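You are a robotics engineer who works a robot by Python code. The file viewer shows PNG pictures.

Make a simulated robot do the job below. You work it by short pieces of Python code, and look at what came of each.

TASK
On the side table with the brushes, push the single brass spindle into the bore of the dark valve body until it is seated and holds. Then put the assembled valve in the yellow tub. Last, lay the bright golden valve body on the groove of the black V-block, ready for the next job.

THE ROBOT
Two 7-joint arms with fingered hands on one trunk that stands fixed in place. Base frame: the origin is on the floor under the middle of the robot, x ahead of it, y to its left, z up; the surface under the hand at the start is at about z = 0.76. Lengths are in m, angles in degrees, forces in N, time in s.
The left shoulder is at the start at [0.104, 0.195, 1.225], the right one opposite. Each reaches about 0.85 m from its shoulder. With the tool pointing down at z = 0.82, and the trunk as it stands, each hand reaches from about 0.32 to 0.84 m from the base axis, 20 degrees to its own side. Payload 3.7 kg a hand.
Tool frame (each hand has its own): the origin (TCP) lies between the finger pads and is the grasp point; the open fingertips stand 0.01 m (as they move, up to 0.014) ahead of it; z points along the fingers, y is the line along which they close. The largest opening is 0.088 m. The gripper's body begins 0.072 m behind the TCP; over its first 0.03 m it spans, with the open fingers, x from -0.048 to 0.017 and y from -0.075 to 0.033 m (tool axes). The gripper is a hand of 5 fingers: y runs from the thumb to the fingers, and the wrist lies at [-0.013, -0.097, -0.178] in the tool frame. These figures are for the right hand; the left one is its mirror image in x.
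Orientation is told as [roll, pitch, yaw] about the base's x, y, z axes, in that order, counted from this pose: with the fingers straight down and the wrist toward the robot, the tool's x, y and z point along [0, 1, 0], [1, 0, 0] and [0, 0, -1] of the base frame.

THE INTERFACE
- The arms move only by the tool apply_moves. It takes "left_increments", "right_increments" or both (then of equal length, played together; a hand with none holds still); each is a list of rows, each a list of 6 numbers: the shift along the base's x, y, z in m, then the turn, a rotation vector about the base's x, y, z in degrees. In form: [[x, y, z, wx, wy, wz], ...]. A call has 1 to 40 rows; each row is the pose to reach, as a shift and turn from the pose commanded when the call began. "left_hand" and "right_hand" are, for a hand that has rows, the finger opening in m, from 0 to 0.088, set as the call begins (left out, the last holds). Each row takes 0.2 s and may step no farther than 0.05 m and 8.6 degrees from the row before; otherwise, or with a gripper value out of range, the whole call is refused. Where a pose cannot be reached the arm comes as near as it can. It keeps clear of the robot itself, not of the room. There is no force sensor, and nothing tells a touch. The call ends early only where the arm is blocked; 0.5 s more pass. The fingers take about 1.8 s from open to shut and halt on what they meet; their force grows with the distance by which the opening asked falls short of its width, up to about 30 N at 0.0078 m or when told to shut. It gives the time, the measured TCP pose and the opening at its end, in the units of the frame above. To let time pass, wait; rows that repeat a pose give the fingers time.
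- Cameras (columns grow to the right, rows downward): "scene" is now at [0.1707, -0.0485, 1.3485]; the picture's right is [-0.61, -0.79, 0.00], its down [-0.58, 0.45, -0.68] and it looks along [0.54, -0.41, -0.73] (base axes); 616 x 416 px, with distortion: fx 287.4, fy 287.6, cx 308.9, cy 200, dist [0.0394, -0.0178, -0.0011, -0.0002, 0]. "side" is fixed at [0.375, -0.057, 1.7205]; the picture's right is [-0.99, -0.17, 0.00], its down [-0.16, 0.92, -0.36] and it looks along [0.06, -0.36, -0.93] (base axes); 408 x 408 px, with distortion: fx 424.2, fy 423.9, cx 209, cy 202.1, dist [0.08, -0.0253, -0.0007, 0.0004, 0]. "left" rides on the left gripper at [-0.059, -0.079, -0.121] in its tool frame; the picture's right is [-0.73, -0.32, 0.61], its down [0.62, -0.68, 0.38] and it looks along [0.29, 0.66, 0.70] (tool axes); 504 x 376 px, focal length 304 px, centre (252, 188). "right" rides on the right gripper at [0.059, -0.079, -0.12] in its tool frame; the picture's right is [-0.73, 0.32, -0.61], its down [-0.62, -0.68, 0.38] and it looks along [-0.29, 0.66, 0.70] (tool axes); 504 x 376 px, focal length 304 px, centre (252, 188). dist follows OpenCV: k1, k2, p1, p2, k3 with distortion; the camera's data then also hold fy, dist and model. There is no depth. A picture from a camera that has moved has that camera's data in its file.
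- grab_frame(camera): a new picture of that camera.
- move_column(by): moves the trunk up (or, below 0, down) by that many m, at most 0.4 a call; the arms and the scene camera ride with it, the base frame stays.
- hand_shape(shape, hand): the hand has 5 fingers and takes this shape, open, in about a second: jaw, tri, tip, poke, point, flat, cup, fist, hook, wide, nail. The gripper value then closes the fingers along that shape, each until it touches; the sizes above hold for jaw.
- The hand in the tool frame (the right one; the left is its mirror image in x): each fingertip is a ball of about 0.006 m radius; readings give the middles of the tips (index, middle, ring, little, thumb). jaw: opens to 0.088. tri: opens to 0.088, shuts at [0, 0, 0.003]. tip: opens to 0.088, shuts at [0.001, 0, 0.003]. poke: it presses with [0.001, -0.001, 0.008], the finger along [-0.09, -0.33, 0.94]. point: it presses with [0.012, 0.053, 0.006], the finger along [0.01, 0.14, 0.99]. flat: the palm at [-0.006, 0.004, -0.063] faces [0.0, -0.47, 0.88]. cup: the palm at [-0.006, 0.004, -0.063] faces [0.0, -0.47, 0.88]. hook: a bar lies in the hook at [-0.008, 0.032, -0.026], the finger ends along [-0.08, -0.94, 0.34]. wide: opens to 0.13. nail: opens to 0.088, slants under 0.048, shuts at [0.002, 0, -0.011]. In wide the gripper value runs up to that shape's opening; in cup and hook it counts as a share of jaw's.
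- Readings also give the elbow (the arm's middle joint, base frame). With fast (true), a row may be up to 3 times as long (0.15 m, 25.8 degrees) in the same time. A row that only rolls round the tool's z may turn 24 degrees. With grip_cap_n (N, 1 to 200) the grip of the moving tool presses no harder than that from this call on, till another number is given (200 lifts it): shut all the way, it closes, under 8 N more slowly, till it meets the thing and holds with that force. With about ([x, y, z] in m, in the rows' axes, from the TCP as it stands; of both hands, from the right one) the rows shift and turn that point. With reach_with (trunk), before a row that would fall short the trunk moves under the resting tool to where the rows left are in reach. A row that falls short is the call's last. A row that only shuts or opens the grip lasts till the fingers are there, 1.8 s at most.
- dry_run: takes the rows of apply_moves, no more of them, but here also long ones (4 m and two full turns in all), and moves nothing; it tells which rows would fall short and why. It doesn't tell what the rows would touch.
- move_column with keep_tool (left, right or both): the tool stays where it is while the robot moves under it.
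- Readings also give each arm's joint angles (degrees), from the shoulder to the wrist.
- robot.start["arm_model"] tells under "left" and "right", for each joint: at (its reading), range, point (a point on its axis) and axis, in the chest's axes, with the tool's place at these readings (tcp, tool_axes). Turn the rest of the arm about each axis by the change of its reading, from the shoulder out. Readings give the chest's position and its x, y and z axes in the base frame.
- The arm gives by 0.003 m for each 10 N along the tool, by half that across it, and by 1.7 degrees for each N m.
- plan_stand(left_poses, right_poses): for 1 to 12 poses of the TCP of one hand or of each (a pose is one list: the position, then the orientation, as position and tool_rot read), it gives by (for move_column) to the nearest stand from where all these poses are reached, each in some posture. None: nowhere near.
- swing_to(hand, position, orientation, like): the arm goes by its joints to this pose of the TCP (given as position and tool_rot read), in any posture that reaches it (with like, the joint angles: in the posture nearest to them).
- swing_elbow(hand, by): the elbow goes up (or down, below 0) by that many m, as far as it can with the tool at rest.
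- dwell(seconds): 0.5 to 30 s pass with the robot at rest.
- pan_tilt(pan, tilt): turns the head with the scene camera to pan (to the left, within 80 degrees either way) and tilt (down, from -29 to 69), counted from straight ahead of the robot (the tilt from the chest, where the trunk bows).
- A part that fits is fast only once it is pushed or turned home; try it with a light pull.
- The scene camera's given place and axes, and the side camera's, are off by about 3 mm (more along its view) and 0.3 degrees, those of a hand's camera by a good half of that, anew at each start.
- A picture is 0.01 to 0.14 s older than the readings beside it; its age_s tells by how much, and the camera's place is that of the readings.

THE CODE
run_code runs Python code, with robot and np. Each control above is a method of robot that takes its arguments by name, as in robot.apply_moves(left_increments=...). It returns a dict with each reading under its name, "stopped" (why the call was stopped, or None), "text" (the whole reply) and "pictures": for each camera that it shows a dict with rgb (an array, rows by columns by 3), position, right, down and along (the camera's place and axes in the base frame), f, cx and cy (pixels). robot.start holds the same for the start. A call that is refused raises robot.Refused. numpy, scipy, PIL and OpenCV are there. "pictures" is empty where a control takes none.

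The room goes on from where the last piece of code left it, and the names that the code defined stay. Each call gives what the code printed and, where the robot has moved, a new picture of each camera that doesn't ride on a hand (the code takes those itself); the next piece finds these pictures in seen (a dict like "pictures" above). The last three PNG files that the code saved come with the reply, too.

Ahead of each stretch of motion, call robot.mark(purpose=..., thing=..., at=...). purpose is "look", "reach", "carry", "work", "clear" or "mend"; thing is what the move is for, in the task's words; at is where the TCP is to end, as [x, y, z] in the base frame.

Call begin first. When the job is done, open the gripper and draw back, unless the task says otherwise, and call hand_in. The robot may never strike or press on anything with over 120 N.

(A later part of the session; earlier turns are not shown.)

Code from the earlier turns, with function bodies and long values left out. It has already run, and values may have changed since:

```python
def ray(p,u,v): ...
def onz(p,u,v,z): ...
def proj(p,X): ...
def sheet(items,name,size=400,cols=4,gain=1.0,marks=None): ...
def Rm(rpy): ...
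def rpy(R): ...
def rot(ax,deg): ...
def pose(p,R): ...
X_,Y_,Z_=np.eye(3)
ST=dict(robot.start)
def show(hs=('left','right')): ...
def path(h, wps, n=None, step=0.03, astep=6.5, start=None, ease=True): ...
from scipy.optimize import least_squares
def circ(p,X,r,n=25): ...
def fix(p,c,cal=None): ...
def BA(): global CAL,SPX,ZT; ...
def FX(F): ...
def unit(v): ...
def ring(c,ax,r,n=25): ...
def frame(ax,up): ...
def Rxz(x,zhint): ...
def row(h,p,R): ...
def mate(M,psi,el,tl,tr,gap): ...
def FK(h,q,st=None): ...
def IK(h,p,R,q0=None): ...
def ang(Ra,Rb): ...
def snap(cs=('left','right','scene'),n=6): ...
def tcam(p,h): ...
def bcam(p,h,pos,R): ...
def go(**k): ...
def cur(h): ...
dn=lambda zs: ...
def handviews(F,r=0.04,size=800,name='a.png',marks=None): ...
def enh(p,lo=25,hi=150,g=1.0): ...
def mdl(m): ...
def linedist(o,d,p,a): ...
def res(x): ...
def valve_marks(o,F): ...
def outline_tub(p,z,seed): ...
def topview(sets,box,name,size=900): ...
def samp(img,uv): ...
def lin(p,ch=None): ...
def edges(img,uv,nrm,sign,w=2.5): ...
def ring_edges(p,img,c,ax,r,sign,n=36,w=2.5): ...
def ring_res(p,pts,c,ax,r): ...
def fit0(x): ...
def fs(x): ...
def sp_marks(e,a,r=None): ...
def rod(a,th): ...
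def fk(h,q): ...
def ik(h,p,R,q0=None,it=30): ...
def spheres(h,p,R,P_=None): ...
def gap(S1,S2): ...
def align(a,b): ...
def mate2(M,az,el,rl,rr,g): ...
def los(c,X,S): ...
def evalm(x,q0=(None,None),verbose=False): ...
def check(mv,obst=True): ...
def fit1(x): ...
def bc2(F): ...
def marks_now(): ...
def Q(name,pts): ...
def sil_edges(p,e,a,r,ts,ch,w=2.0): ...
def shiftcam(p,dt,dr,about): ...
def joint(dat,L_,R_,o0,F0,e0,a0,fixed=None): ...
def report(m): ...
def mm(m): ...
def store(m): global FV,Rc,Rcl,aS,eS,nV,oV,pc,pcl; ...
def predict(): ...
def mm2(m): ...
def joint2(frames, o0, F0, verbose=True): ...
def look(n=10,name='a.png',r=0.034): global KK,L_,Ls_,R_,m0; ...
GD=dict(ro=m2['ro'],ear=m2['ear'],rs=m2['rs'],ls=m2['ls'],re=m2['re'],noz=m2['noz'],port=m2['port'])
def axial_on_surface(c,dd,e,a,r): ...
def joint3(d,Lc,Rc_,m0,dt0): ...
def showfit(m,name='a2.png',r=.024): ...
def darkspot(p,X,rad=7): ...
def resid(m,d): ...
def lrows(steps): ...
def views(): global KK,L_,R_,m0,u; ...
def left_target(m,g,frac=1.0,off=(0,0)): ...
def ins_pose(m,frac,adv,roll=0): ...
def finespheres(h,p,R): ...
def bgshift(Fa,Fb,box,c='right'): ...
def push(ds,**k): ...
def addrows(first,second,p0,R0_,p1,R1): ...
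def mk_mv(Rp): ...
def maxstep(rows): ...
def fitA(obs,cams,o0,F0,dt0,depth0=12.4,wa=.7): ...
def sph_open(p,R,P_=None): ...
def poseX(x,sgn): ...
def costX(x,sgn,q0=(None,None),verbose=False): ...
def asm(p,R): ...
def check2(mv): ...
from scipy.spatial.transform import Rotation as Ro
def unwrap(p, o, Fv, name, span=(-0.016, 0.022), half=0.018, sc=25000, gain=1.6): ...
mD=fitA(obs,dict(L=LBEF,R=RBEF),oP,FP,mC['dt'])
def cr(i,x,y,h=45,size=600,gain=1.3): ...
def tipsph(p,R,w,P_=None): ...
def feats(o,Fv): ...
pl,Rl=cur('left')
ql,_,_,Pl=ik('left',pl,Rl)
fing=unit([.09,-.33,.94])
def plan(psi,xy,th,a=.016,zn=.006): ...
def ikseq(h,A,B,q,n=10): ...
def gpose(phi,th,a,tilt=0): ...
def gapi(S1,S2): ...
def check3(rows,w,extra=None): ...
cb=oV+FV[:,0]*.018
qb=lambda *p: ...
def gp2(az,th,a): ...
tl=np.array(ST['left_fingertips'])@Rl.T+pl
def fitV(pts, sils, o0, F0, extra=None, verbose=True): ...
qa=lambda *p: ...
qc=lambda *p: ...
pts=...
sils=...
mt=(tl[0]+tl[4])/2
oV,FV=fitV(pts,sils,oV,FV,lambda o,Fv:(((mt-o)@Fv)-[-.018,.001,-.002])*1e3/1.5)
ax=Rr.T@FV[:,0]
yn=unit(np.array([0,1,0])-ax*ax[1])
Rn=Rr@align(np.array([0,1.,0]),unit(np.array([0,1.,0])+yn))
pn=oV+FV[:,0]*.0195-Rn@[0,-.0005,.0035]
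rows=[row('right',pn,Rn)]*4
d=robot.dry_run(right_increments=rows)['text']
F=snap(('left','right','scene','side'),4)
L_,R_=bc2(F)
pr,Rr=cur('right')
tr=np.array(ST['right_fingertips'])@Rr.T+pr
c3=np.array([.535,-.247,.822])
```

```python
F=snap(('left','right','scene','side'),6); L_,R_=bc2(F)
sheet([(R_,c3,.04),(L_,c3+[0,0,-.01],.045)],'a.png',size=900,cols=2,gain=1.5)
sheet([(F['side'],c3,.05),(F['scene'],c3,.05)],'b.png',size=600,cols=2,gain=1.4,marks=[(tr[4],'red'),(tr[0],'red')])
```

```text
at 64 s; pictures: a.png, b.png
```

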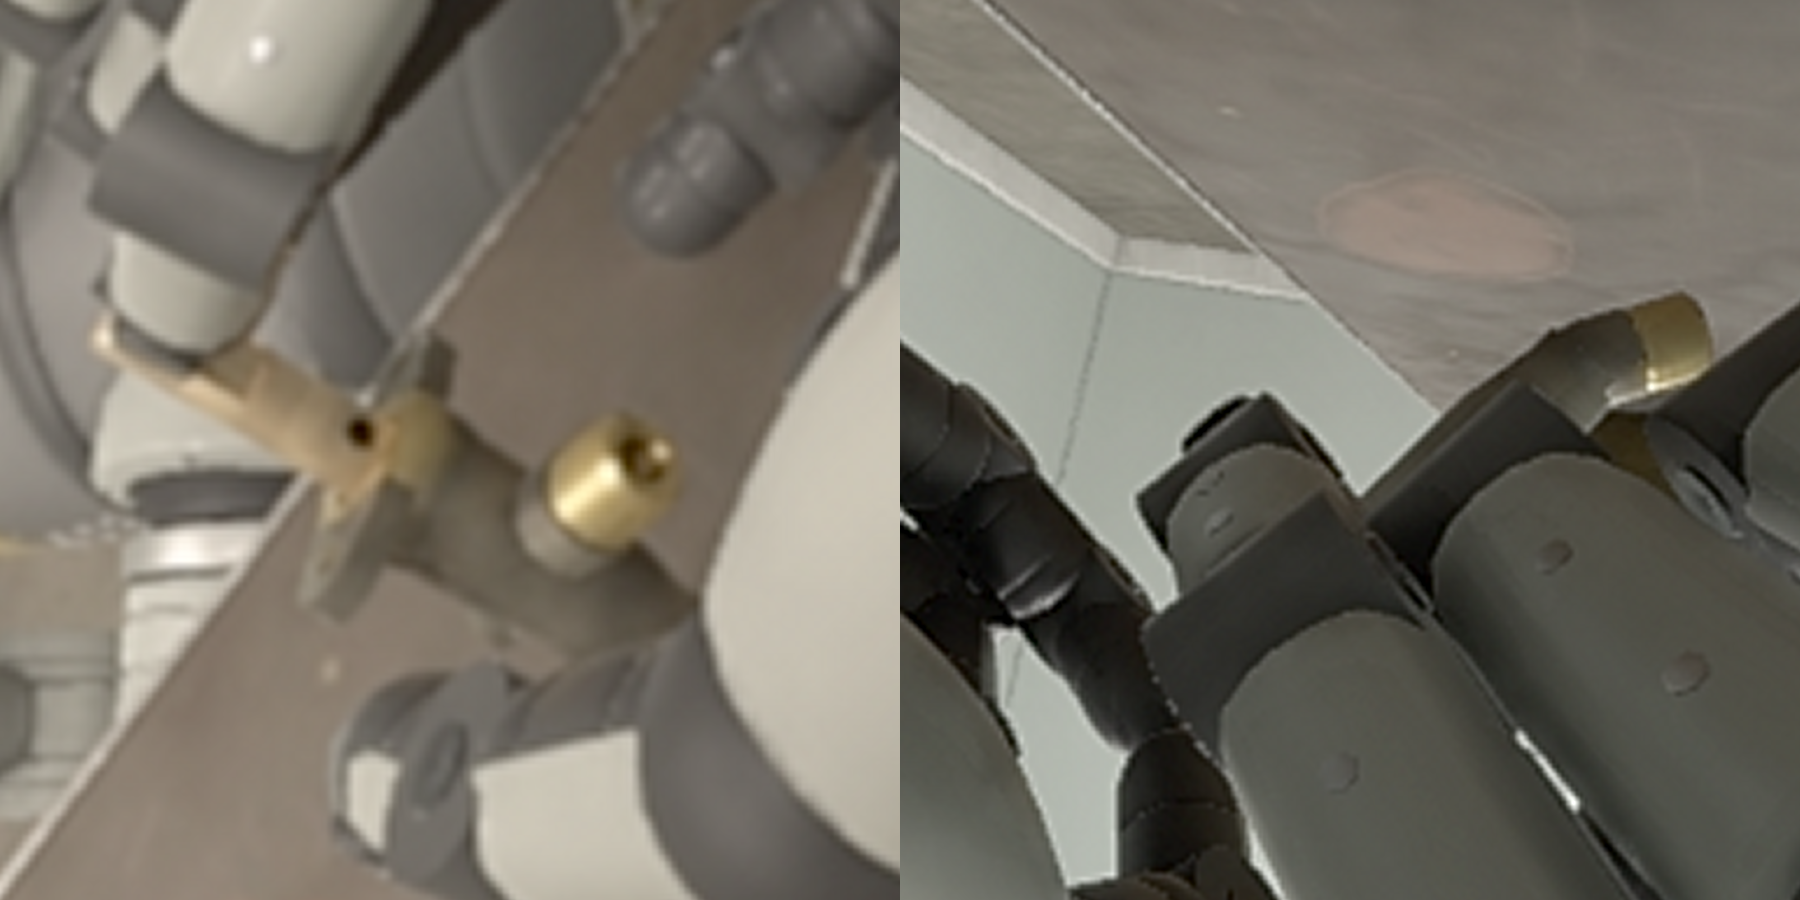

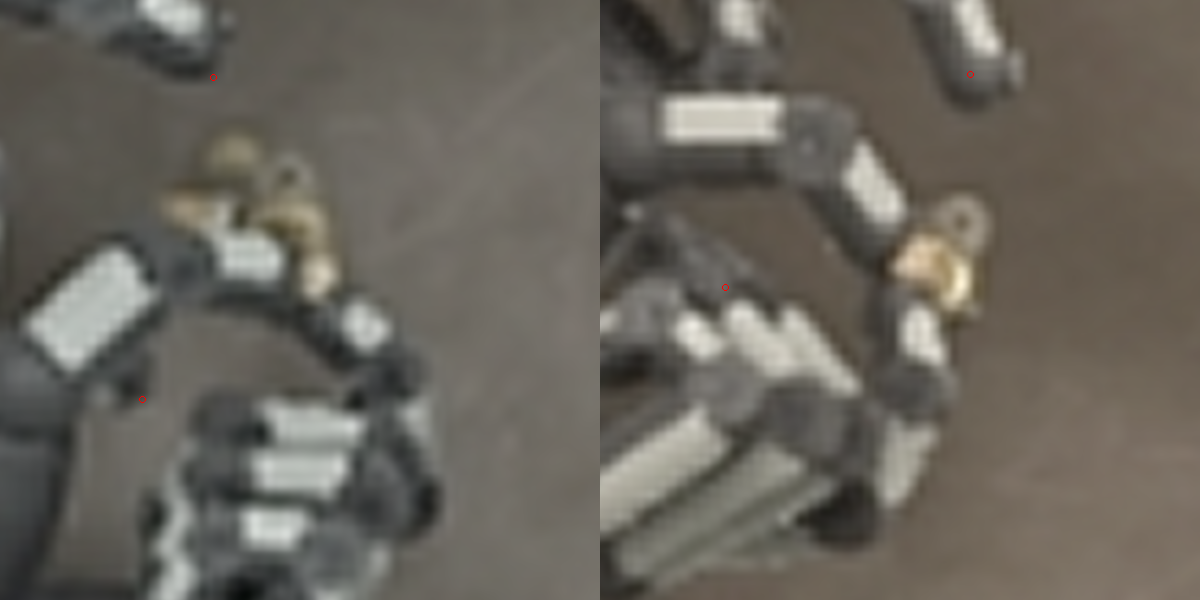

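```python
qa=lambda *p:Q('a.png',[p])[0]; qc=lambda *p:Q('b.png',[p])[0]
Ls=shiftcam(L_,np.array([-2.5,0.3,0])/1e3,np.radians([.2,-.7,0]),c3)
pts=[(R_,qa(642,450),GD['port'],.5),(R_,qa(328,562),[0,0,.0108],.5),(R_,qa(505,640),[.02,-.0088,0],1.5),(Ls,qa(1672,342),GD['noz'],1.2),
     (F['side'],qc(252,190),GD['noz'],1.5),(F['side'],qc(308,207),[0,0,.0108],1.5),(F['side'],qc(210,240),[.016,.015,0],2),(F['side'],qc(338,312),[-.025,0,0],1.5),
     (F['scene'],qc(954,215),[0,0,.0108],1.2),(F['scene'],qc(908,255),[-.025,0,0],1.2)]
sils=[(R_,qa(*p),.0036,.4) for p in((310,372),(245,432),(300,468))]+[(R_,qa(*p),.0065,.4) for p in((480,437),(520,462),(655,562),(410,572),(470,605))]+[(Ls,qa(1400,465),.0065,1.2)]
tl=np.array(ST['left_fingertips'])@Rl.T+pl; mt=(tl[0]+tl[4])/2
oV,FV=fitV(pts,sils,mD['o'],mD['F'],lambda o,Fv:(((mt-o)@Fv)-[-.018,.001,-.001])*1e3/2)
print(oV,FV.T.round(2)); print('in right',((oV-pr)@Rr*1e3).round(1),(Rr.T@FV).T.round(2)); oL=(oV-pl)@Rl; FL=Rl.T@FV; print('in left',(oL*1e3).round(1),FL.T.round(2))
print('hole',axial_on_surface(*ray(R_,*qa(361,431)),oV,FV[:,0],.0036))
sheet([(R_,c3,.04),(Ls,c3+[0,0,-.01],.045)],'c.png',size=700,cols=2,gain=1.5,marks=valve_marks(oV,FV))
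SL=np.vstack([spheres('left',pl,Rl,Pl),finespheres('left',pl,Rl)])
for az in (-5,45,60,75):
  for th in (-35,-15,0,15,28):
    o_=[]
    for a in (.005,.009,.012,.016,.02):
        p,R=gp2(az,th,a); o_.append(round(float(gap(tipsph(p,R,.013),feats(oV,FV))*1e3),1))
    p,R=gp2(az,th,.013 if az>50 else .007); q,e,m,P_=ik('right',p,R); S=tipsph(p,R,.035,P_); g,ij=gapi(S,SL)
    print(az,th,o_,'left %.4f'%g,[int(i) for i in ij],'low %.3f turn %d marg %d'%((S[:,2]-S[:,3]).min(),ang(R,Rr),m),((p-pr)@Rr*1e3).round(1))
```

```text
rms 0.71 x [ 0.5 -3.2 -8.4 13.  10.4 -6.8] sd [0.4 0.2 0.5 1.1 1.3 1.3]
[ 0.3  0.6  0.3 -1.  -0.4 -1.3  1.   0.7  0.9  0.4  0.   0.7 -0.6  1.9
 -0.   0.2  0.4  0.4 -0.1 -0.1 -0.4 -0.1  0.2  0.3  0.4 -1.9 -0.8 -1.6
  0.4 -0.5  0.4 -0.9  0.  -0.  -0.   0.   0.  -0. ]
[ 0.5329 -0.2493  0.8301] [[ 0.38 -0.38 -0.84]
 [ 0.91  0.31  0.27]
 [ 0.15 -0.87  0.47]]
in right [ 8.2  0.1 24.5] [[-1.    0.03 -0.07]
 [ 0.08  0.24 -0.97]
 [-0.02 -0.97 -0.24]]
in left [-23.3   0.6  -7. ] [[-0.99  0.13  0.01]
 [-0.12 -0.81 -0.57]
 [-0.07 -0.57  0.82]]
hole 0.0025762368386091465
-5 -35 [-0.1, -3.6, -6.5, -9.9, -6.7] left 0.0109 [7, 4] low 0.713 turn 86 marg 38 [-0.3 -1.6 23.6]
-5 -15 [0.3, -3.7, -6.7, -9.9, -6.6] left 0.0109 [7, 4] low 0.773 turn 82 marg 52 [ 0.5 -2.  23.6]
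-5 0 [0.1, -3.9, -6.8, -9.9, -6.4] left 0.0110 [7, 4] low 0.809 turn 81 marg 41 [ 1.1 -2.1 23.6]
-5 15 [-0.0, -4.0, -6.9, -9.8, -6.3] left 0.0111 [7, 4] low 0.809 turn 82 marg 31 [ 1.8 -2.  23.6]
-5 28 [-0.1, -4.1, -7.0, -9.8, -6.2] left 0.0103 [3, 24] low 0.809 turn 85 marg 22 [ 2.3 -1.9 23.7]
45 -35 [-1.6, -2.4, -3.3, -2.7, -0.8] left 0.0199 [0, 22] low 0.768 turn 44 marg 17 [-0.1 -0.7 22.1]
45 -15 [-1.6, -1.5, -3.1, -3.7, -2.2] left 0.0181 [3, 2] low 0.791 turn 33 marg 27 [ 0.7 -0.9 21.9]
45 0 [-1.5, -0.3, -2.3, -3.7, -3.0] left 0.0119 [3, 2] low 0.807 turn 31 marg 28 [ 1.3 -0.9 21.8]
45 15 [-1.5, 0.7, -1.0, -3.0, -3.3] left 0.0027 [4, 2] low 0.815 turn 36 marg 26 [ 2.  -0.9 22. ]
45 28 [-1.4, 0.6, -0.9, -2.1, -2.9] left -0.0053 [4, 2] low 0.815 turn 44 marg 23 [ 2.5 -0.8 22.2]
60 -35 [-3.1, -0.4, 0.6, 0.8, 1.4] left 0.0196 [0, 5] low 0.759 turn 35 marg 6 [-6.1  0.  21.5]
60 -15 [-3.1, -0.2, 0.6, 0.2, 1.2] left 0.0197 [0, 5] low 0.781 turn 19 marg 19 [-5.3 -0.1 21.2]
60 0 [-3.0, -0.1, 1.2, 0.2, 0.6] left 0.0148 [4, 2] low 0.796 turn 16 marg 27 [-4.6 -0.1 21.1]
60 15 [-2.9, -0.0, 1.4, 0.7, 0.6] left 0.0031 [5, 2] low 0.806 turn 24 marg 27 [-4.  -0.1 21.3]
60 28 [-2.8, 0.0, 1.3, 0.8, 0.8] left -0.0086 [5, 2] low 0.806 turn 35 marg 26 [-3.5 -0.1 21.5]
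75 -35 [-5.0, -1.6, 1.2, 2.9, 3.3] left 0.0158 [0, 5] low 0.753 turn 30 marg 0 [-6.1  0.6 21.4]
75 -15 [-4.9, -1.4, 1.3, 3.0, 3.3] left 0.0159 [0, 5] low 0.775 turn 11 marg 9 [-5.3  0.5 21.1]
75 0 [-4.8, -1.3, 1.5, 3.0, 3.3] left 0.0102 [5, 3] low 0.789 turn 4 marg 19 [-4.6  0.5 21. ]
75 15 [-4.7, -1.2, 1.6, 3.0, 3.3] left -0.0027 [6, 3] low 0.804 turn 19 marg 26 [-4.   0.5 21.2]
75 28 [-4.6, -1.1, 1.3, 3.0, 3.3] left -0.0152 [6, 3] low 0.804 turn 32 marg 29 [-3.5  0.5 21.4]
at 64 s; pictures: c.png
```

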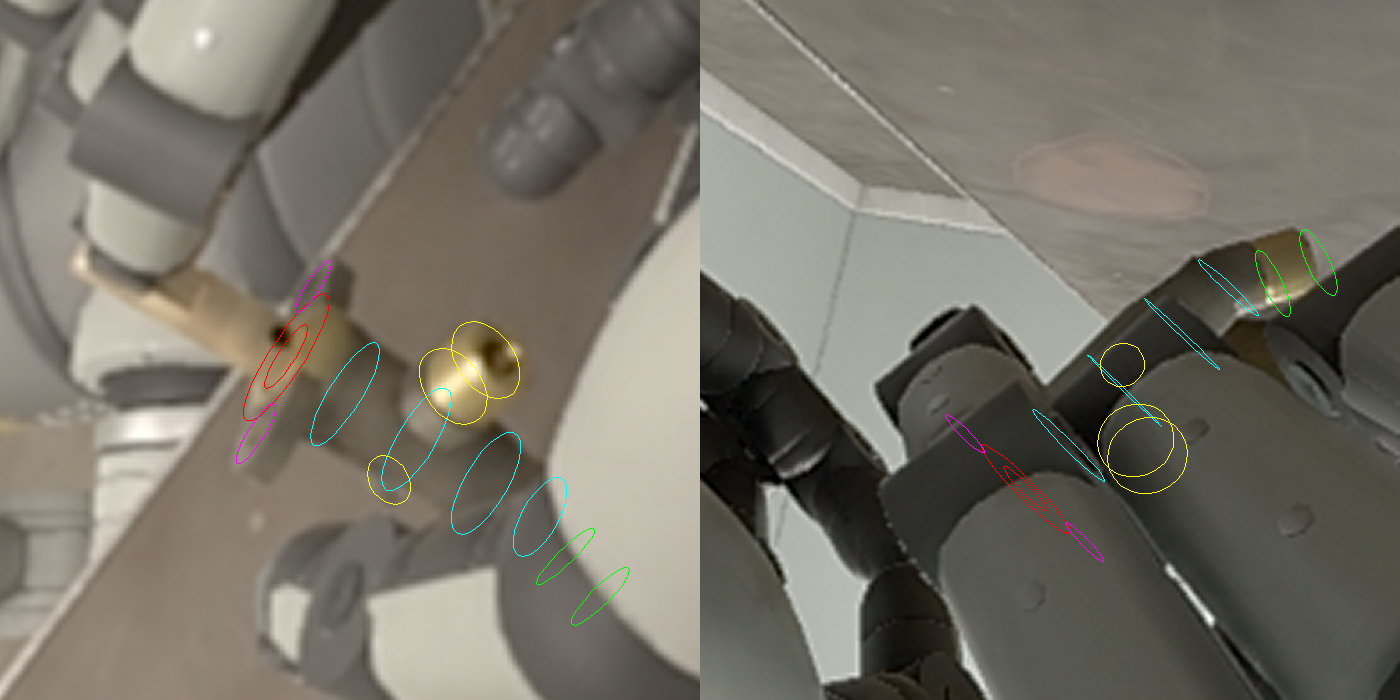

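```python
pG,RG=gp2(72,7,.0125)
S=tipsph(pG,RG,.03); print(gapi(S,SL),ang(RG,Rr))
rowsB=path('right',[(pG,RG)],n=4,ease=False)
d=robot.dry_run(right_increments=rowsB)['text']; print(d.split('\n')[0])
if 'every row is in reach' in d:
    robot.mark(purpose='reach',thing='dark valve body',at=[float(v) for v in pG])
    r=go(right_increments=rowsB,right_hand=.032); show()
    print(ST['right_fingertips'],ST['left_fingertips'])
    F=snap(('left','right','scene','side'),3); L_,R_=bc2(F); pr,Rr=cur('right'); tr=np.array(ST['right_fingertips'])@Rr.T+pr
    Ls=shiftcam(L_,np.array([-2.5,0.3,0])/1e3,np.radians([.2,-.7,0]),c3)
    sheet([(R_,c3,.04),(Ls,c3+[0,0,-.01],.045)],'a.png',size=900,cols=2,gain=1.5,marks=valve_marks(oV,FV))
    sheet([(F['side'],c3,.05),(F['scene'],c3,.05)],'b.png',size=600,cols=2,gain=1.4,marks=[(tr[4],'red'),(tr[0],'red')])
```

```text
(np.float64(0.00499568434388795), (np.int64(5), np.int64(3))) 12.044651702480897
every row is in reach
t 65.5 stopped None
left [0.5191, -0.2455, 0.8496] [106.1, 36.8, 166.4] 0.0003 nail J [86.0, -5.5, -80.0, 50.2, 137.6, -84.6, 131.7] elb [0.4681, 0.1336, 0.9517]
right [0.5404, -0.253, 0.8198] [57.0, 20.9, 81.6] 0.0324 tip J [105.3, 49.2, -103.3, 73.2, -46.2, 92.9, 144.4] elb [0.4212, -0.4284, 1.0607]
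[[0.0003, 0.0204, 0.003], [-0.0066, -0.003, -0.0392], [-0.0211, -0.0054, -0.0455], [-0.0307, -0.007, -0.0507], [-0.0002, -0.0232, 0.0019]] [[-0.0042, 0.0033, -0.0107], [0.0066, -0.0017, -0.0479], [0.0212, -0.0045, -0.0536], [0.0308, -0.0055, -0.0576], [-0.0018, -0.0056, -0.0122]]
at 66 s; pictures: scene, side, a.png, b.png
```

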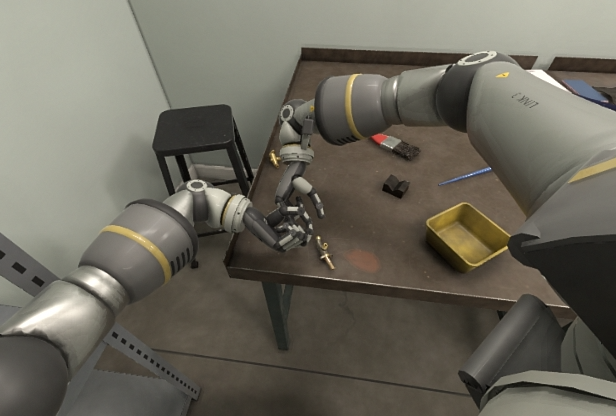

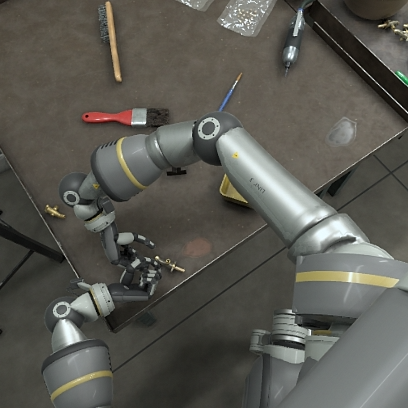

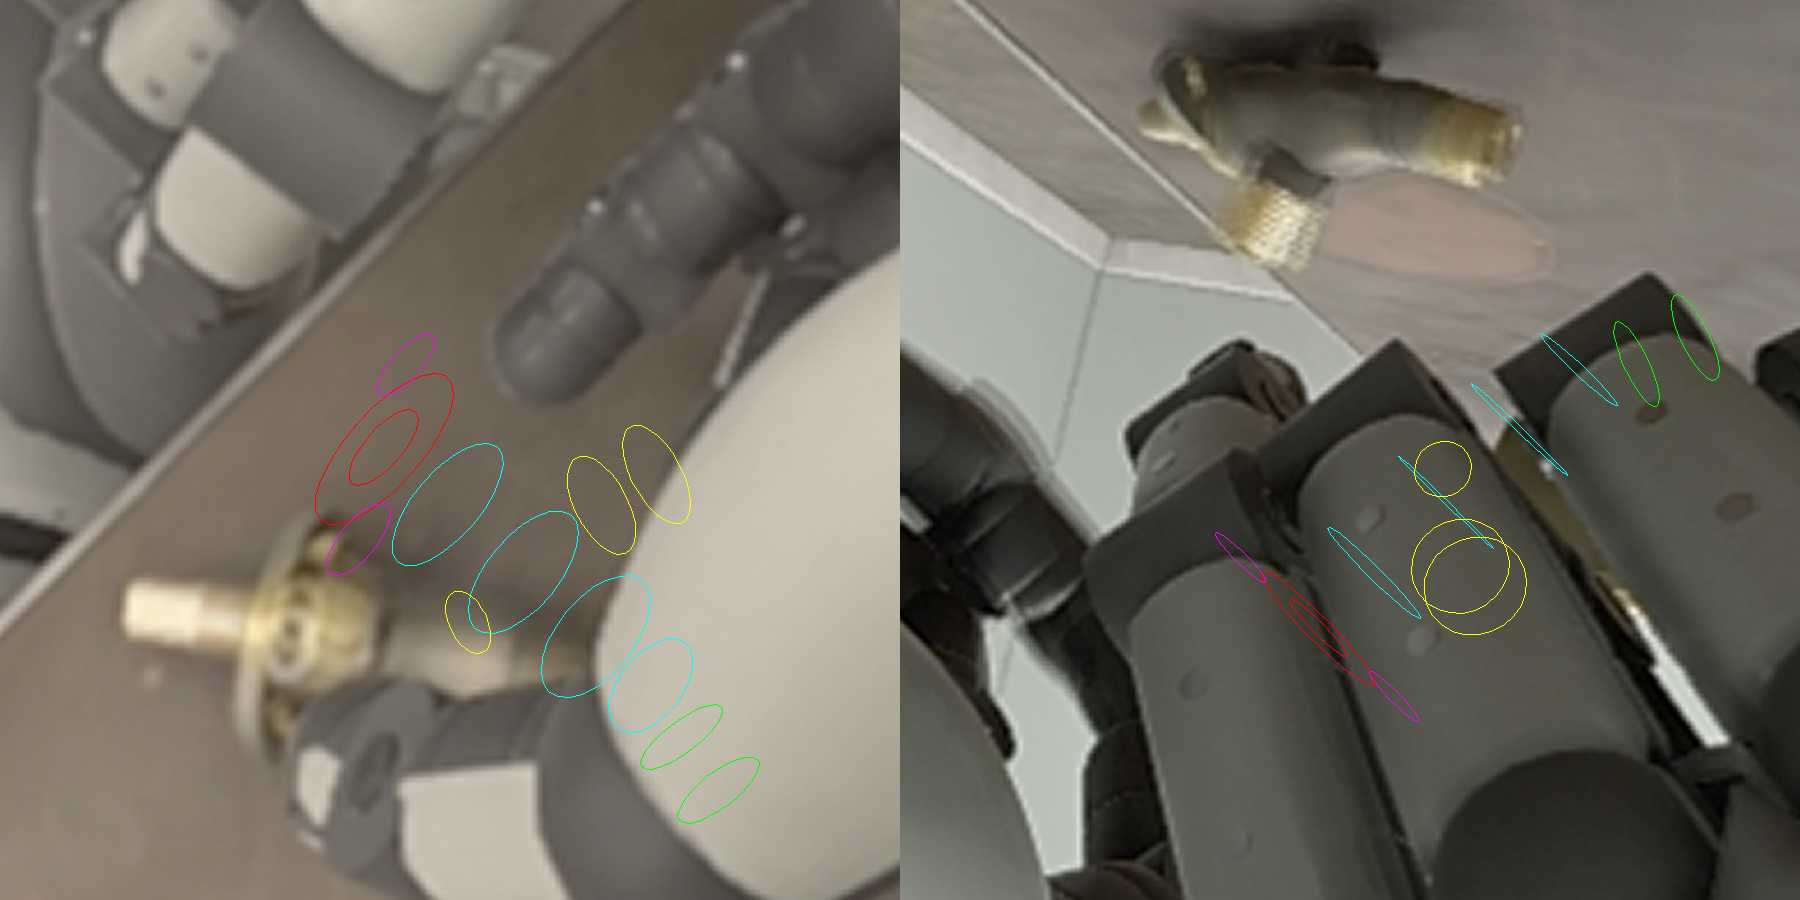

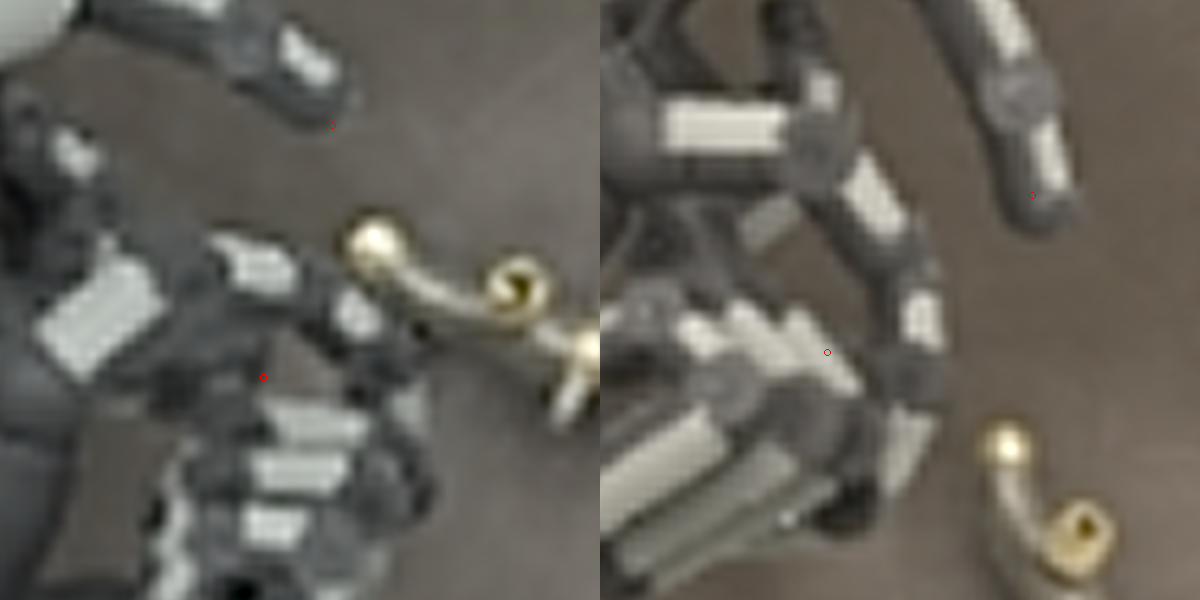

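```python
F0=snap(('left','right'),1)
F=snap(('left','right','scene','side'),6); L_,R_=bc2(F)
print('still moving?',np.abs(F0['right']['rgb'].astype(float)-F['right']['rgb']).mean(),np.abs(F0['left']['rgb'].astype(float)-F['left']['rgb']).mean())
c4=onz(F['scene'],324,255,.770) if True else None
print(c4)
Ls=shiftcam(L_,np.array([-2.5,0.3,0])/1e3,np.radians([.2,-.7,0]),c3)
sheet([(R_,c4,.045),(L_,c4,.04)],'a.png',size=900,cols=2,gain=1.5)
sheet([(F['side'],c4,.06),(F['scene'],c4,.06)],'b.png',size=800,cols=2,gain=1.3)
```

```text
still moving? 8.7487968591692 3.767406844534504
[ 0.4907 -0.2502  0.77  ]
at 66 s; pictures: a.png, b.png
```

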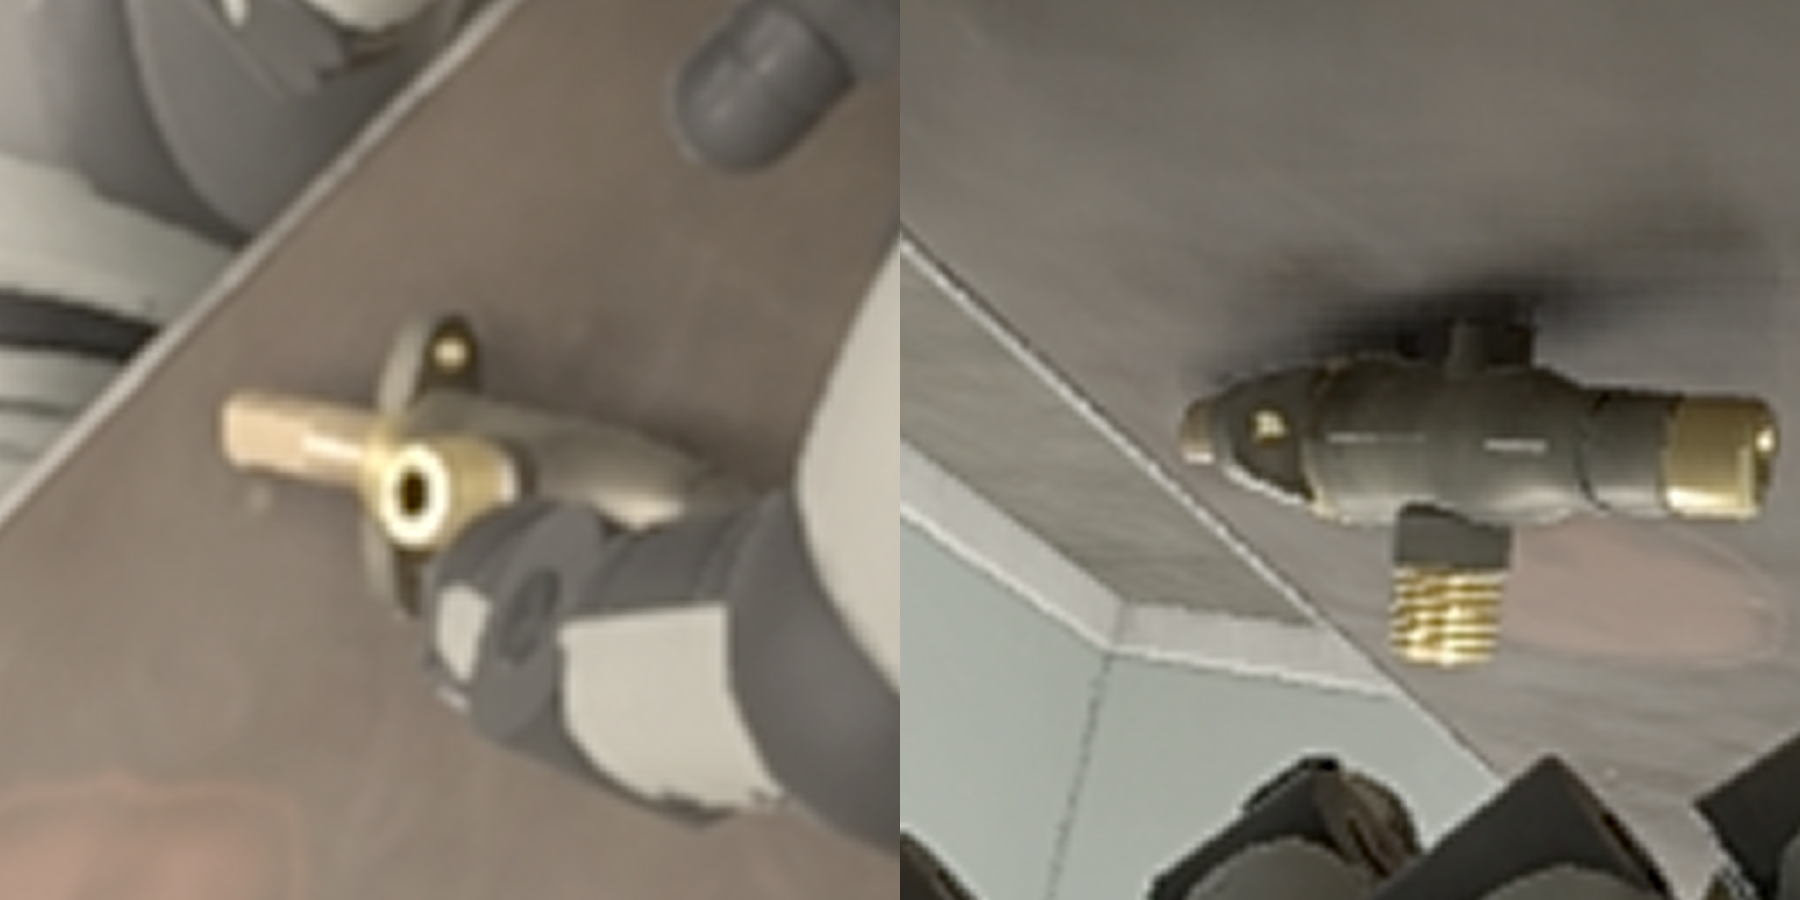

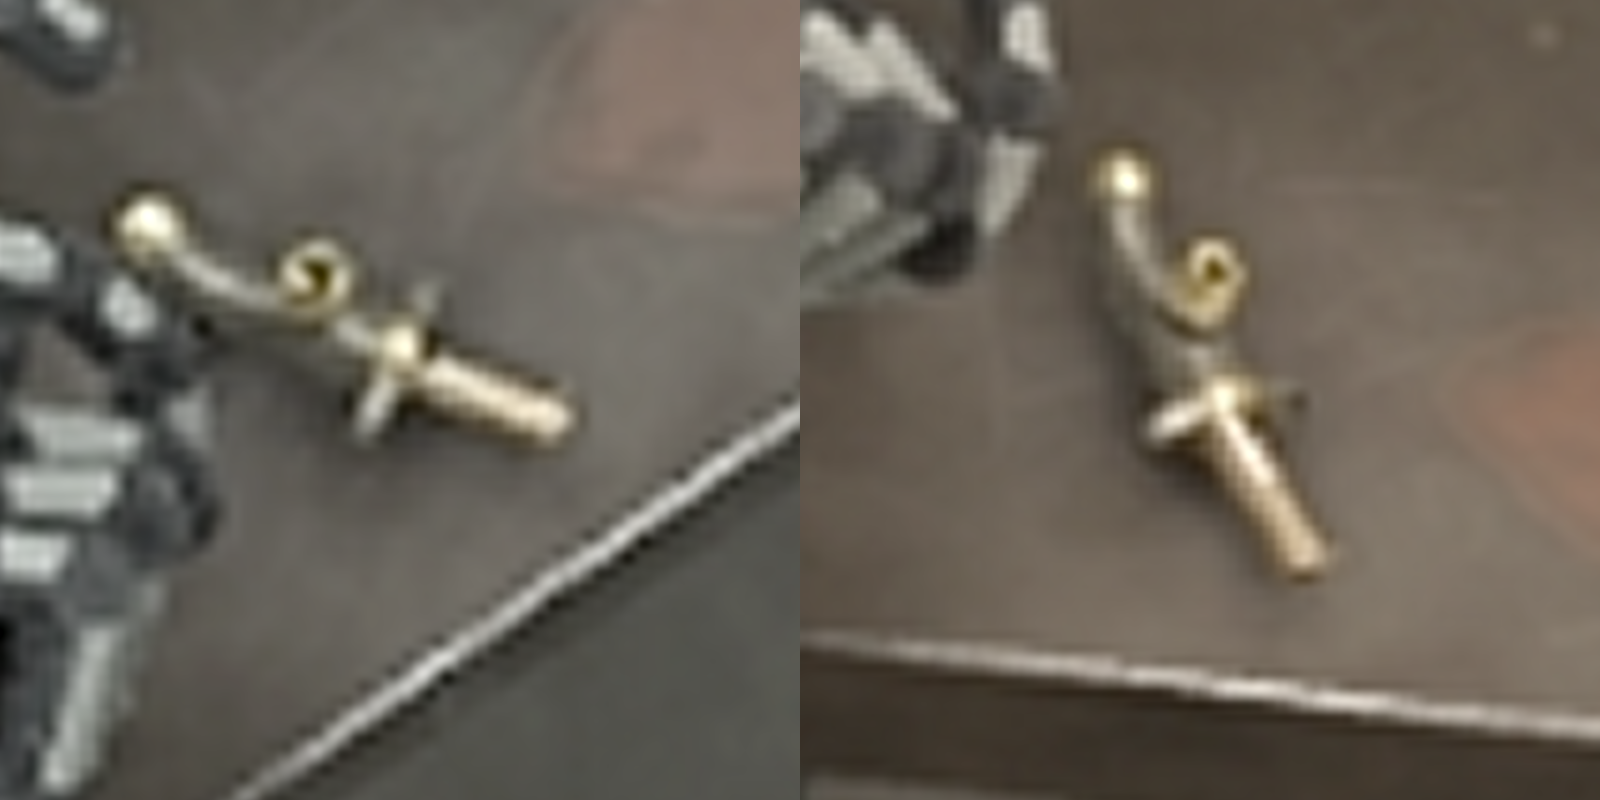

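```python
qa=lambda *p:Q('a.png',[p])[0]; qc=lambda *p:Q('b.png',[p])[0]
# offsets of the two fixed cameras, from the right thumb tip and earlier fits (mm in the picture)
so=np.array([20,35])*800/600*.05/.06; sc=np.array([-10,-3])*800/600*.05/.06
pts=[(R_,qa(412,492),GD['port'],.5),(R_,qa(452,352),[.0036,0,-.0108],.5),
     (Ls,qa(1718,457),GD['noz'],1.),(Ls,qa(1443,660),GD['port'],1.),(Ls,qa(1268,423),[.0036,0,-.0108],1.),(Ls,qa(1492,315),[.02,-.0088,0],1.2),
     (F['side'],qc(*(so+[150,222])),GD['noz'],2),(F['side'],qc(*(so+[318,275])),GD['port'],2),
     (F['scene'],qc(*(sc+[1124,178])),GD['noz'],1.5),(F['scene'],qc(*(sc+[1214,268])),GD['port'],1.5),(F['scene'],qc(*(sc+[1312,562])),[-.025,0,0],1.5)]
sils=[(R_,qa(*p),.0036,.5) for p in((350,410),(345,487))]+[(R_,qa(*p),.0065,.5) for p in((520,402),(600,420))]
a0=unit([.94,-.34,.1]); y0=unit(Z_-a0*a0[2]); Fi=np.array([a0,y0,np.cross(a0,y0)]).T
ex=lambda o,Fv:[((o+Fv@[.02,-.0088,0])[2]-ZT)*1e3/.6,((o+Fv@[.002,-.007,0])[2]-ZT)*1e3/.6]
oV,FV=fitV(pts,sils,np.array([.484,-.247,.767]),Fi,ex)
print(oV,FV.T.round(3),'azimuth',np.degrees(np.arctan2(FV[1,0],FV[0,0])))
print('rear end by right cam',axial_on_surface(*ray(R_,*qa(226,432)),oV,FV[:,0],.0028))
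sheet([(R_,c4,.045),(Ls,c4,.04)],'c.png',size=900,cols=2,gain=1.5,marks=valve_marks(oV,FV)+[(ring(oV-.025*FV[:,0],FV[:,0],.0031),'white')])
```

```text
rms 0.92 x [ 1.7 -3.4 -0.1 14.9 -6.  11.6] sd [0.4 0.2 0.4 1.3 1.4 0.9]
[ 0.5  0.1  1.7  0.8  0.1 -1.2 -0.5 -0.3 -0.1 -0.1  0.1  0.2  0.6  1.3
  1.   0.  -0.1  2.1  1.   1.2  0.5  1.7  0.5  0.6  1.  -0.3  2.5  1.4
  0.  -0.  -0.   0.  -0.   0. ]
[ 0.4857 -0.2504  0.7669] [[ 0.976 -0.173  0.133]
 [-0.174 -0.249  0.953]
 [-0.132 -0.953 -0.273]] azimuth -10.06074886176052
rear end by right cam 0.025739641094465384
at 66 s; pictures: c.png
```

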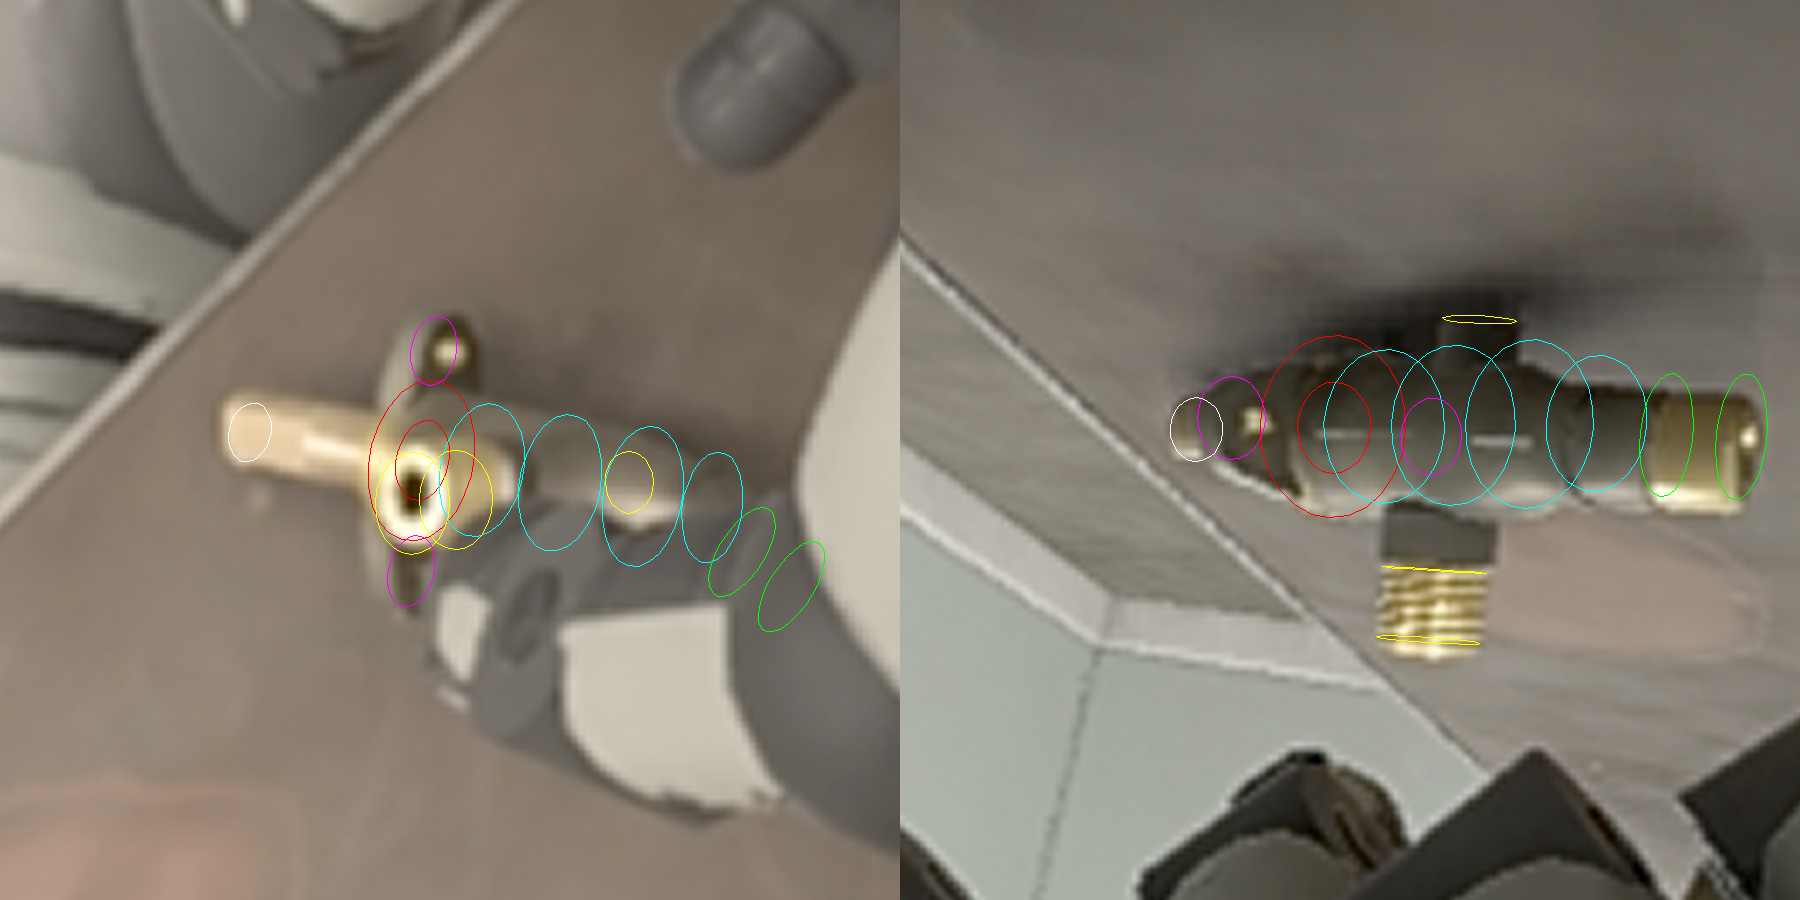

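```python
axv=FV[:,0]; yP=unit(np.cross(Z_,axv)); hP=np.cross(yP,axv); hP*=-np.sign(hP[2])
def pick(th,a):
    z=hP*np.cos(np.radians(th))+axv*np.sin(np.radians(th)); R=np.array([np.cross(yP,z),yP,z]).T
    return oV+axv*a-z*.003,R
pl,Rl=cur('left'); pr,Rr=cur('right'); ql0=np.array(ST['left_joint angles']); qr0=np.array(ST['right_joint angles'])
for th in (10,15,22):
    p,R=pick(th,.0135); q,m,e,j,P_=ikseq('right',(pr,Rr),(p,R),qr0); S=tipsph(p,R,.013,P_)
    print(th,p,rpy(R),'turn',round(ang(R,Rr)),round(m),round(e,3),round(j),q.round(),'feat %.4f low %.4f'%(gap(S,feats(oV,FV)),(S[:,2]-S[:,3]).min()))
th=20; pP,RP=pick(th,.0135); qP=ikseq('right',(pr,Rr),(pP,RP),qr0)[0]
oR=(oV-pP)@RP; FR=RP.T@FV
def stand(xy,phi,lean=3):
    y=np.array([np.cos(np.radians(phi)),np.sin(np.radians(phi)),0]); t=np.radians(th+lean); h=np.cross(Z_,y); z=h*np.cos(t)-Z_*np.sin(t); R=np.array([np.cross(y,z),y,z]).T
    foot=oR+FR@[.0473,.0006,.0017]; return np.array([xy[0],xy[1],ZT])-R@foot,R
for xy in ([.52,-.29],[.56,-.29]):
  for phi in (45,60,80):
    p,R=stand(xy,phi); q,m,e,j,P_=ikseq('right',(pP,RP),(p,R),qP); S=tipsph(p,R,.013,P_)
    s=f'{xy} {phi} turn {ang(R,RP):.0f} marg {m:.0f} e {e:.3f} jump {j:.0f} {q.round()} low {(S[:,2]-S[:,3]).min():.3f}'
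    for yaw in (37,127):
        Rt=Rm([0,0,yaw])@rot(Y_,-15); q2,m2,e2,j2,_=ikseq('right',(p,R),(np.array([.35,-.475,.78]),Rt),q); s+=f' | tub{yaw} turn {ang(Rt,R):.0f} m {m2:.0f} e {e2:.3f} j {j2:.0f}'
    print(s)
print((Rm([0,0,0])@rot(Y_,-15))[:,2])
for xy in ([.52,-.29],[.56,-.29]):
  for yaw in (-150,-130,-110,-90,-70,-50):
    R0_=Rm([0,0,yaw]); R=align(R0_@unit(fing+np.array([0,0,.6])),-Z_)@R0_; p=np.array([xy[0],xy[1],ZT+.073])-R@[-.001,-.001,.008]
    q,m,e,j,P_=ikseq('left',(pl,Rl),(p,R),ql0); print(xy,yaw,'turn',round(ang(R,Rl)),round(m),round(e,3),round(j),q.round(),'elbow',P_[3].round(2))
```

```text
10 [ 0.498  -0.2526  0.7715] [-17.6625   0.      79.9393] turn 77 17 0.0 8 [  99.   85. -107.  127.  -99.   24.  130.] feat 0.0023 low 0.7617
15 [ 0.4978 -0.2526  0.7714] [-22.6625   0.      79.9393] turn 82 15 0.0 12 [  98.   86. -108.  129. -111.   20.  137.] feat 0.0017 low 0.7617
22 [ 0.4974 -0.2525  0.7713] [-29.6625   0.      79.9393] turn 89 13 0.0 23 [  96.   87. -109.  131. -136.   16.  155.] feat 0.0010 low 0.7617
[0.52, -0.29] 45 turn 99 marg 17 e 0.000 jump 29 [  94.   66. -106.   74.  -12.   76.  129.] low 0.769 | tub37 turn 82 m 21 e 0.000 j 7 | tub127 turn 111 m 32 e 0.000 j 13
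[0.52, -0.29] 60 turn 96 marg 17 e 0.000 jump 30 [  96.   58. -106.   65.  -18.   89.  127.] low 0.769 | tub37 turn 85 m 20 e 0.000 j 10 | tub127 turn 102 m 26 e 0.000 j 13
[0.52, -0.29] 80 turn 95 marg 11 e 0.000 jump 30 [  98.   48. -109.   56.  -26.  104.  121.] low 0.769 | tub37 turn 91 m 18 e 0.000 j 12 | tub127 turn 92 m 15 e 0.000 j 13
[0.56, -0.29] 45 turn 99 marg 18 e 0.000 jump 30 [  94.   59. -104.   64.  -11.   80.  130.] low 0.769 | tub37 turn 82 m 21 e 0.000 j 10 | tub127 turn 111 m 30 e 0.000 j 13
[0.56, -0.29] 60 turn 96 marg 18 e 0.000 jump 30 [  95.   50. -105.   52.  -17.   95.  127.] low 0.769 | tub37 turn 85 m 20 e 0.000 j 13 | tub127 turn 102 m 21 e 0.000 j 13
[0.56, -0.29] 80 turn 95 marg 3 e 0.000 jump 30 [  97.   37. -108.   37.  -25.  112.  118.] low 0.769 | tub37 turn 91 m 17 e 0.000 j 19 | tub127 turn 92 m 9 e 0.000 j 13
[ 0.     -0.2588 -0.9659]
[0.52, -0.29] -150 turn 130 0 0.299 17 [ 117.  -23. -136.   27.  164.  -90.  172.] elbow [0.49 0.05 1.09]
[0.52, -0.29] -130 turn 138 0 0.356 18 [ 123.  -23. -135.   43.  164.  -74.  172.] elbow [0.49 0.05 1.13]
[0.52, -0.29] -110 turn 148 0 0.434 16 [ 133.  -22. -133.   69.  164.  -42.  172.] elbow [0.49 0.06 1.18]
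[0.52, -0.29] -90 turn 158 0 0.453 17 [ 122.   -8. -112.  107.  164.   34.  172.] elbow [0.51 0.12 1.13]
[0.52, -0.29] -70 turn 169 0 0.265 23 [ 56. -17. -54. 105. 164.  79. 171.] elbow [0.36 0.08 0.86]
[0.52, -0.29] -50 turn 180 6 0.0 21 [ 117.  -10. -111.   97.   33.  -50.   87.] elbow [0.51 0.11 1.1 ]
[0.56, -0.29] -150 turn 130 0 0.292 15 [ 110.  -23. -133.   10.  164.  -96.  172.] elbow [0.48 0.05 1.06]
[0.56, -0.29] -130 turn 138 0 0.339 18 [ 117.  -23. -134.   29.  164.  -81.  172.] elbow [0.49 0.05 1.09]
[0.56, -0.29] -110 turn 148 0 0.42 16 [ 128.  -23. -134.   56.  164.  -53.  172.] elbow [0.49 0.05 1.15]
[0.56, -0.29] -90 turn 158 0 0.484 16 [ 134.  -14. -124.   94.  164.   10.  172.] elbow [0.5  0.09 1.19]
[0.56, -0.29] -70 turn 169 0 0.298 24 [ 68. -13. -60. 102. 164.  74. 172.] elbow [0.42 0.1  0.89]
[0.56, -0.29] -50 turn 180 3 0.0 21 [ 116.   -9. -110.   90.   37.  -44.   81.] elbow [0.51 0.12 1.1 ]
at 66 s; pictures: none, as the robot has not moved
```

```python
def pokeR(yaw,k=.3):
    R0_=Rm([0,0,yaw]); return align(R0_@unit(fing+np.array([0,0,k])),-Z_)@R0_
top=np.array([.53,-.285,ZT+.073])
for k in (0,):
 for yaw in (-150,-130,-110,-90,-70,-50):
  for roll in (0,20):
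    R=pokeR(yaw,k); R=rot(R[:,1]-Z_*R[2,1],roll)@R if roll else R; p=top-R@[-.001,-.001,.008]
    for q0 in ([95,5,-90,80,60,-40,100],[90,0,-90,60,110,-50,150]):
        q,e,m,P_=ik('left',p,R,q0,40)
        if e<.002: break
    print(yaw,roll,'turn',round(ang(R,Rl)),round(m),round(e,3),q.round(),'elbow',P_[3].round(2),'wrist',P_[5].round(2),'travel',np.abs(q-ql0).max().round())
print(robot.start['left_joint angles'],robot.start['left_position'],robot.start['left_tool_rot'])
```

```text
-150 0 turn 131 0 0.29 [ 111.  -23. -121.   22.  164.  -92.  172.] elbow [0.48 0.04 1.07] wrist [ 0.72 -0.14  1.  ] travel 41.0
-150 20 turn 113 4 0.0 [  96.  -19.  -79.   42.  120.  -81. -106.] elbow [0.47 0.06 1.01] wrist [ 0.65 -0.19  0.98] travel 238.0
-130 0 turn 139 5 0.0 [ 96. -18. -80.  43. 120. -74. -78.] elbow [0.48 0.07 1.01] wrist [ 0.65 -0.19  0.97] travel 210.0
-130 20 turn 121 16 0.0 [ 94.  -7. -82.  67. 113. -57. -83.] elbow [0.49 0.13 0.99] wrist [ 0.61 -0.16  0.98] travel 214.0
-110 0 turn 147 17 0.0 [ 95.  -6. -84.  68. 111. -51. -53.] elbow [0.49 0.13 0.99] wrist [ 0.61 -0.15  0.97] travel 185.0
-110 20 turn 131 13 0.0 [ 127.  -10. -127.   83.   27.   14.   53.] elbow [0.51 0.11 1.15] wrist [ 0.56 -0.14  0.98] travel 110.0
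-90 0 turn 156 22 0.0 [ 107.   -1. -102.   84.   97.  -22.  -14.] elbow [0.51 0.16 1.05] wrist [ 0.56 -0.13  0.97] travel 146.0
-90 20 turn 142 21 0.0 [ 114.   -2. -111.   94.   38.  -19.   36.] elbow [0.52 0.15 1.09] wrist [ 0.51 -0.13  0.98] travel 99.0
-70 0 turn 166 23 0.0 [ 107.    0. -104.   95.   37.  -29.   57.] elbow [0.51 0.17 1.05] wrist [ 0.51 -0.13  0.97] travel 101.0
-70 20 turn 154 20 0.0 [ 106.   -3. -104.   99.   21.  -46.   54.] elbow [0.51 0.15 1.04] wrist [ 0.46 -0.15  0.98] travel 116.0
-50 0 turn 176 20 0.0 [ 102.   -3. -101.   99.   19.  -54.   78.] elbow [0.5  0.15 1.02] wrist [ 0.45 -0.15  0.97] travel 118.0
-50 20 turn 166 14 0.0 [ 100.   -9. -101.   98.   15.  -70.   65.] elbow [0.49 0.11 1.01] wrist [ 0.42 -0.18  0.98] travel 123.0
[99.0, 6.0, -68.5, 110.1, 56.3, -115.2, 88.8] [0.49, -0.0945, 1.1588] [0.0, 0.0, 0.0]
at 66 s; pictures: none, as the robot has not moved
```

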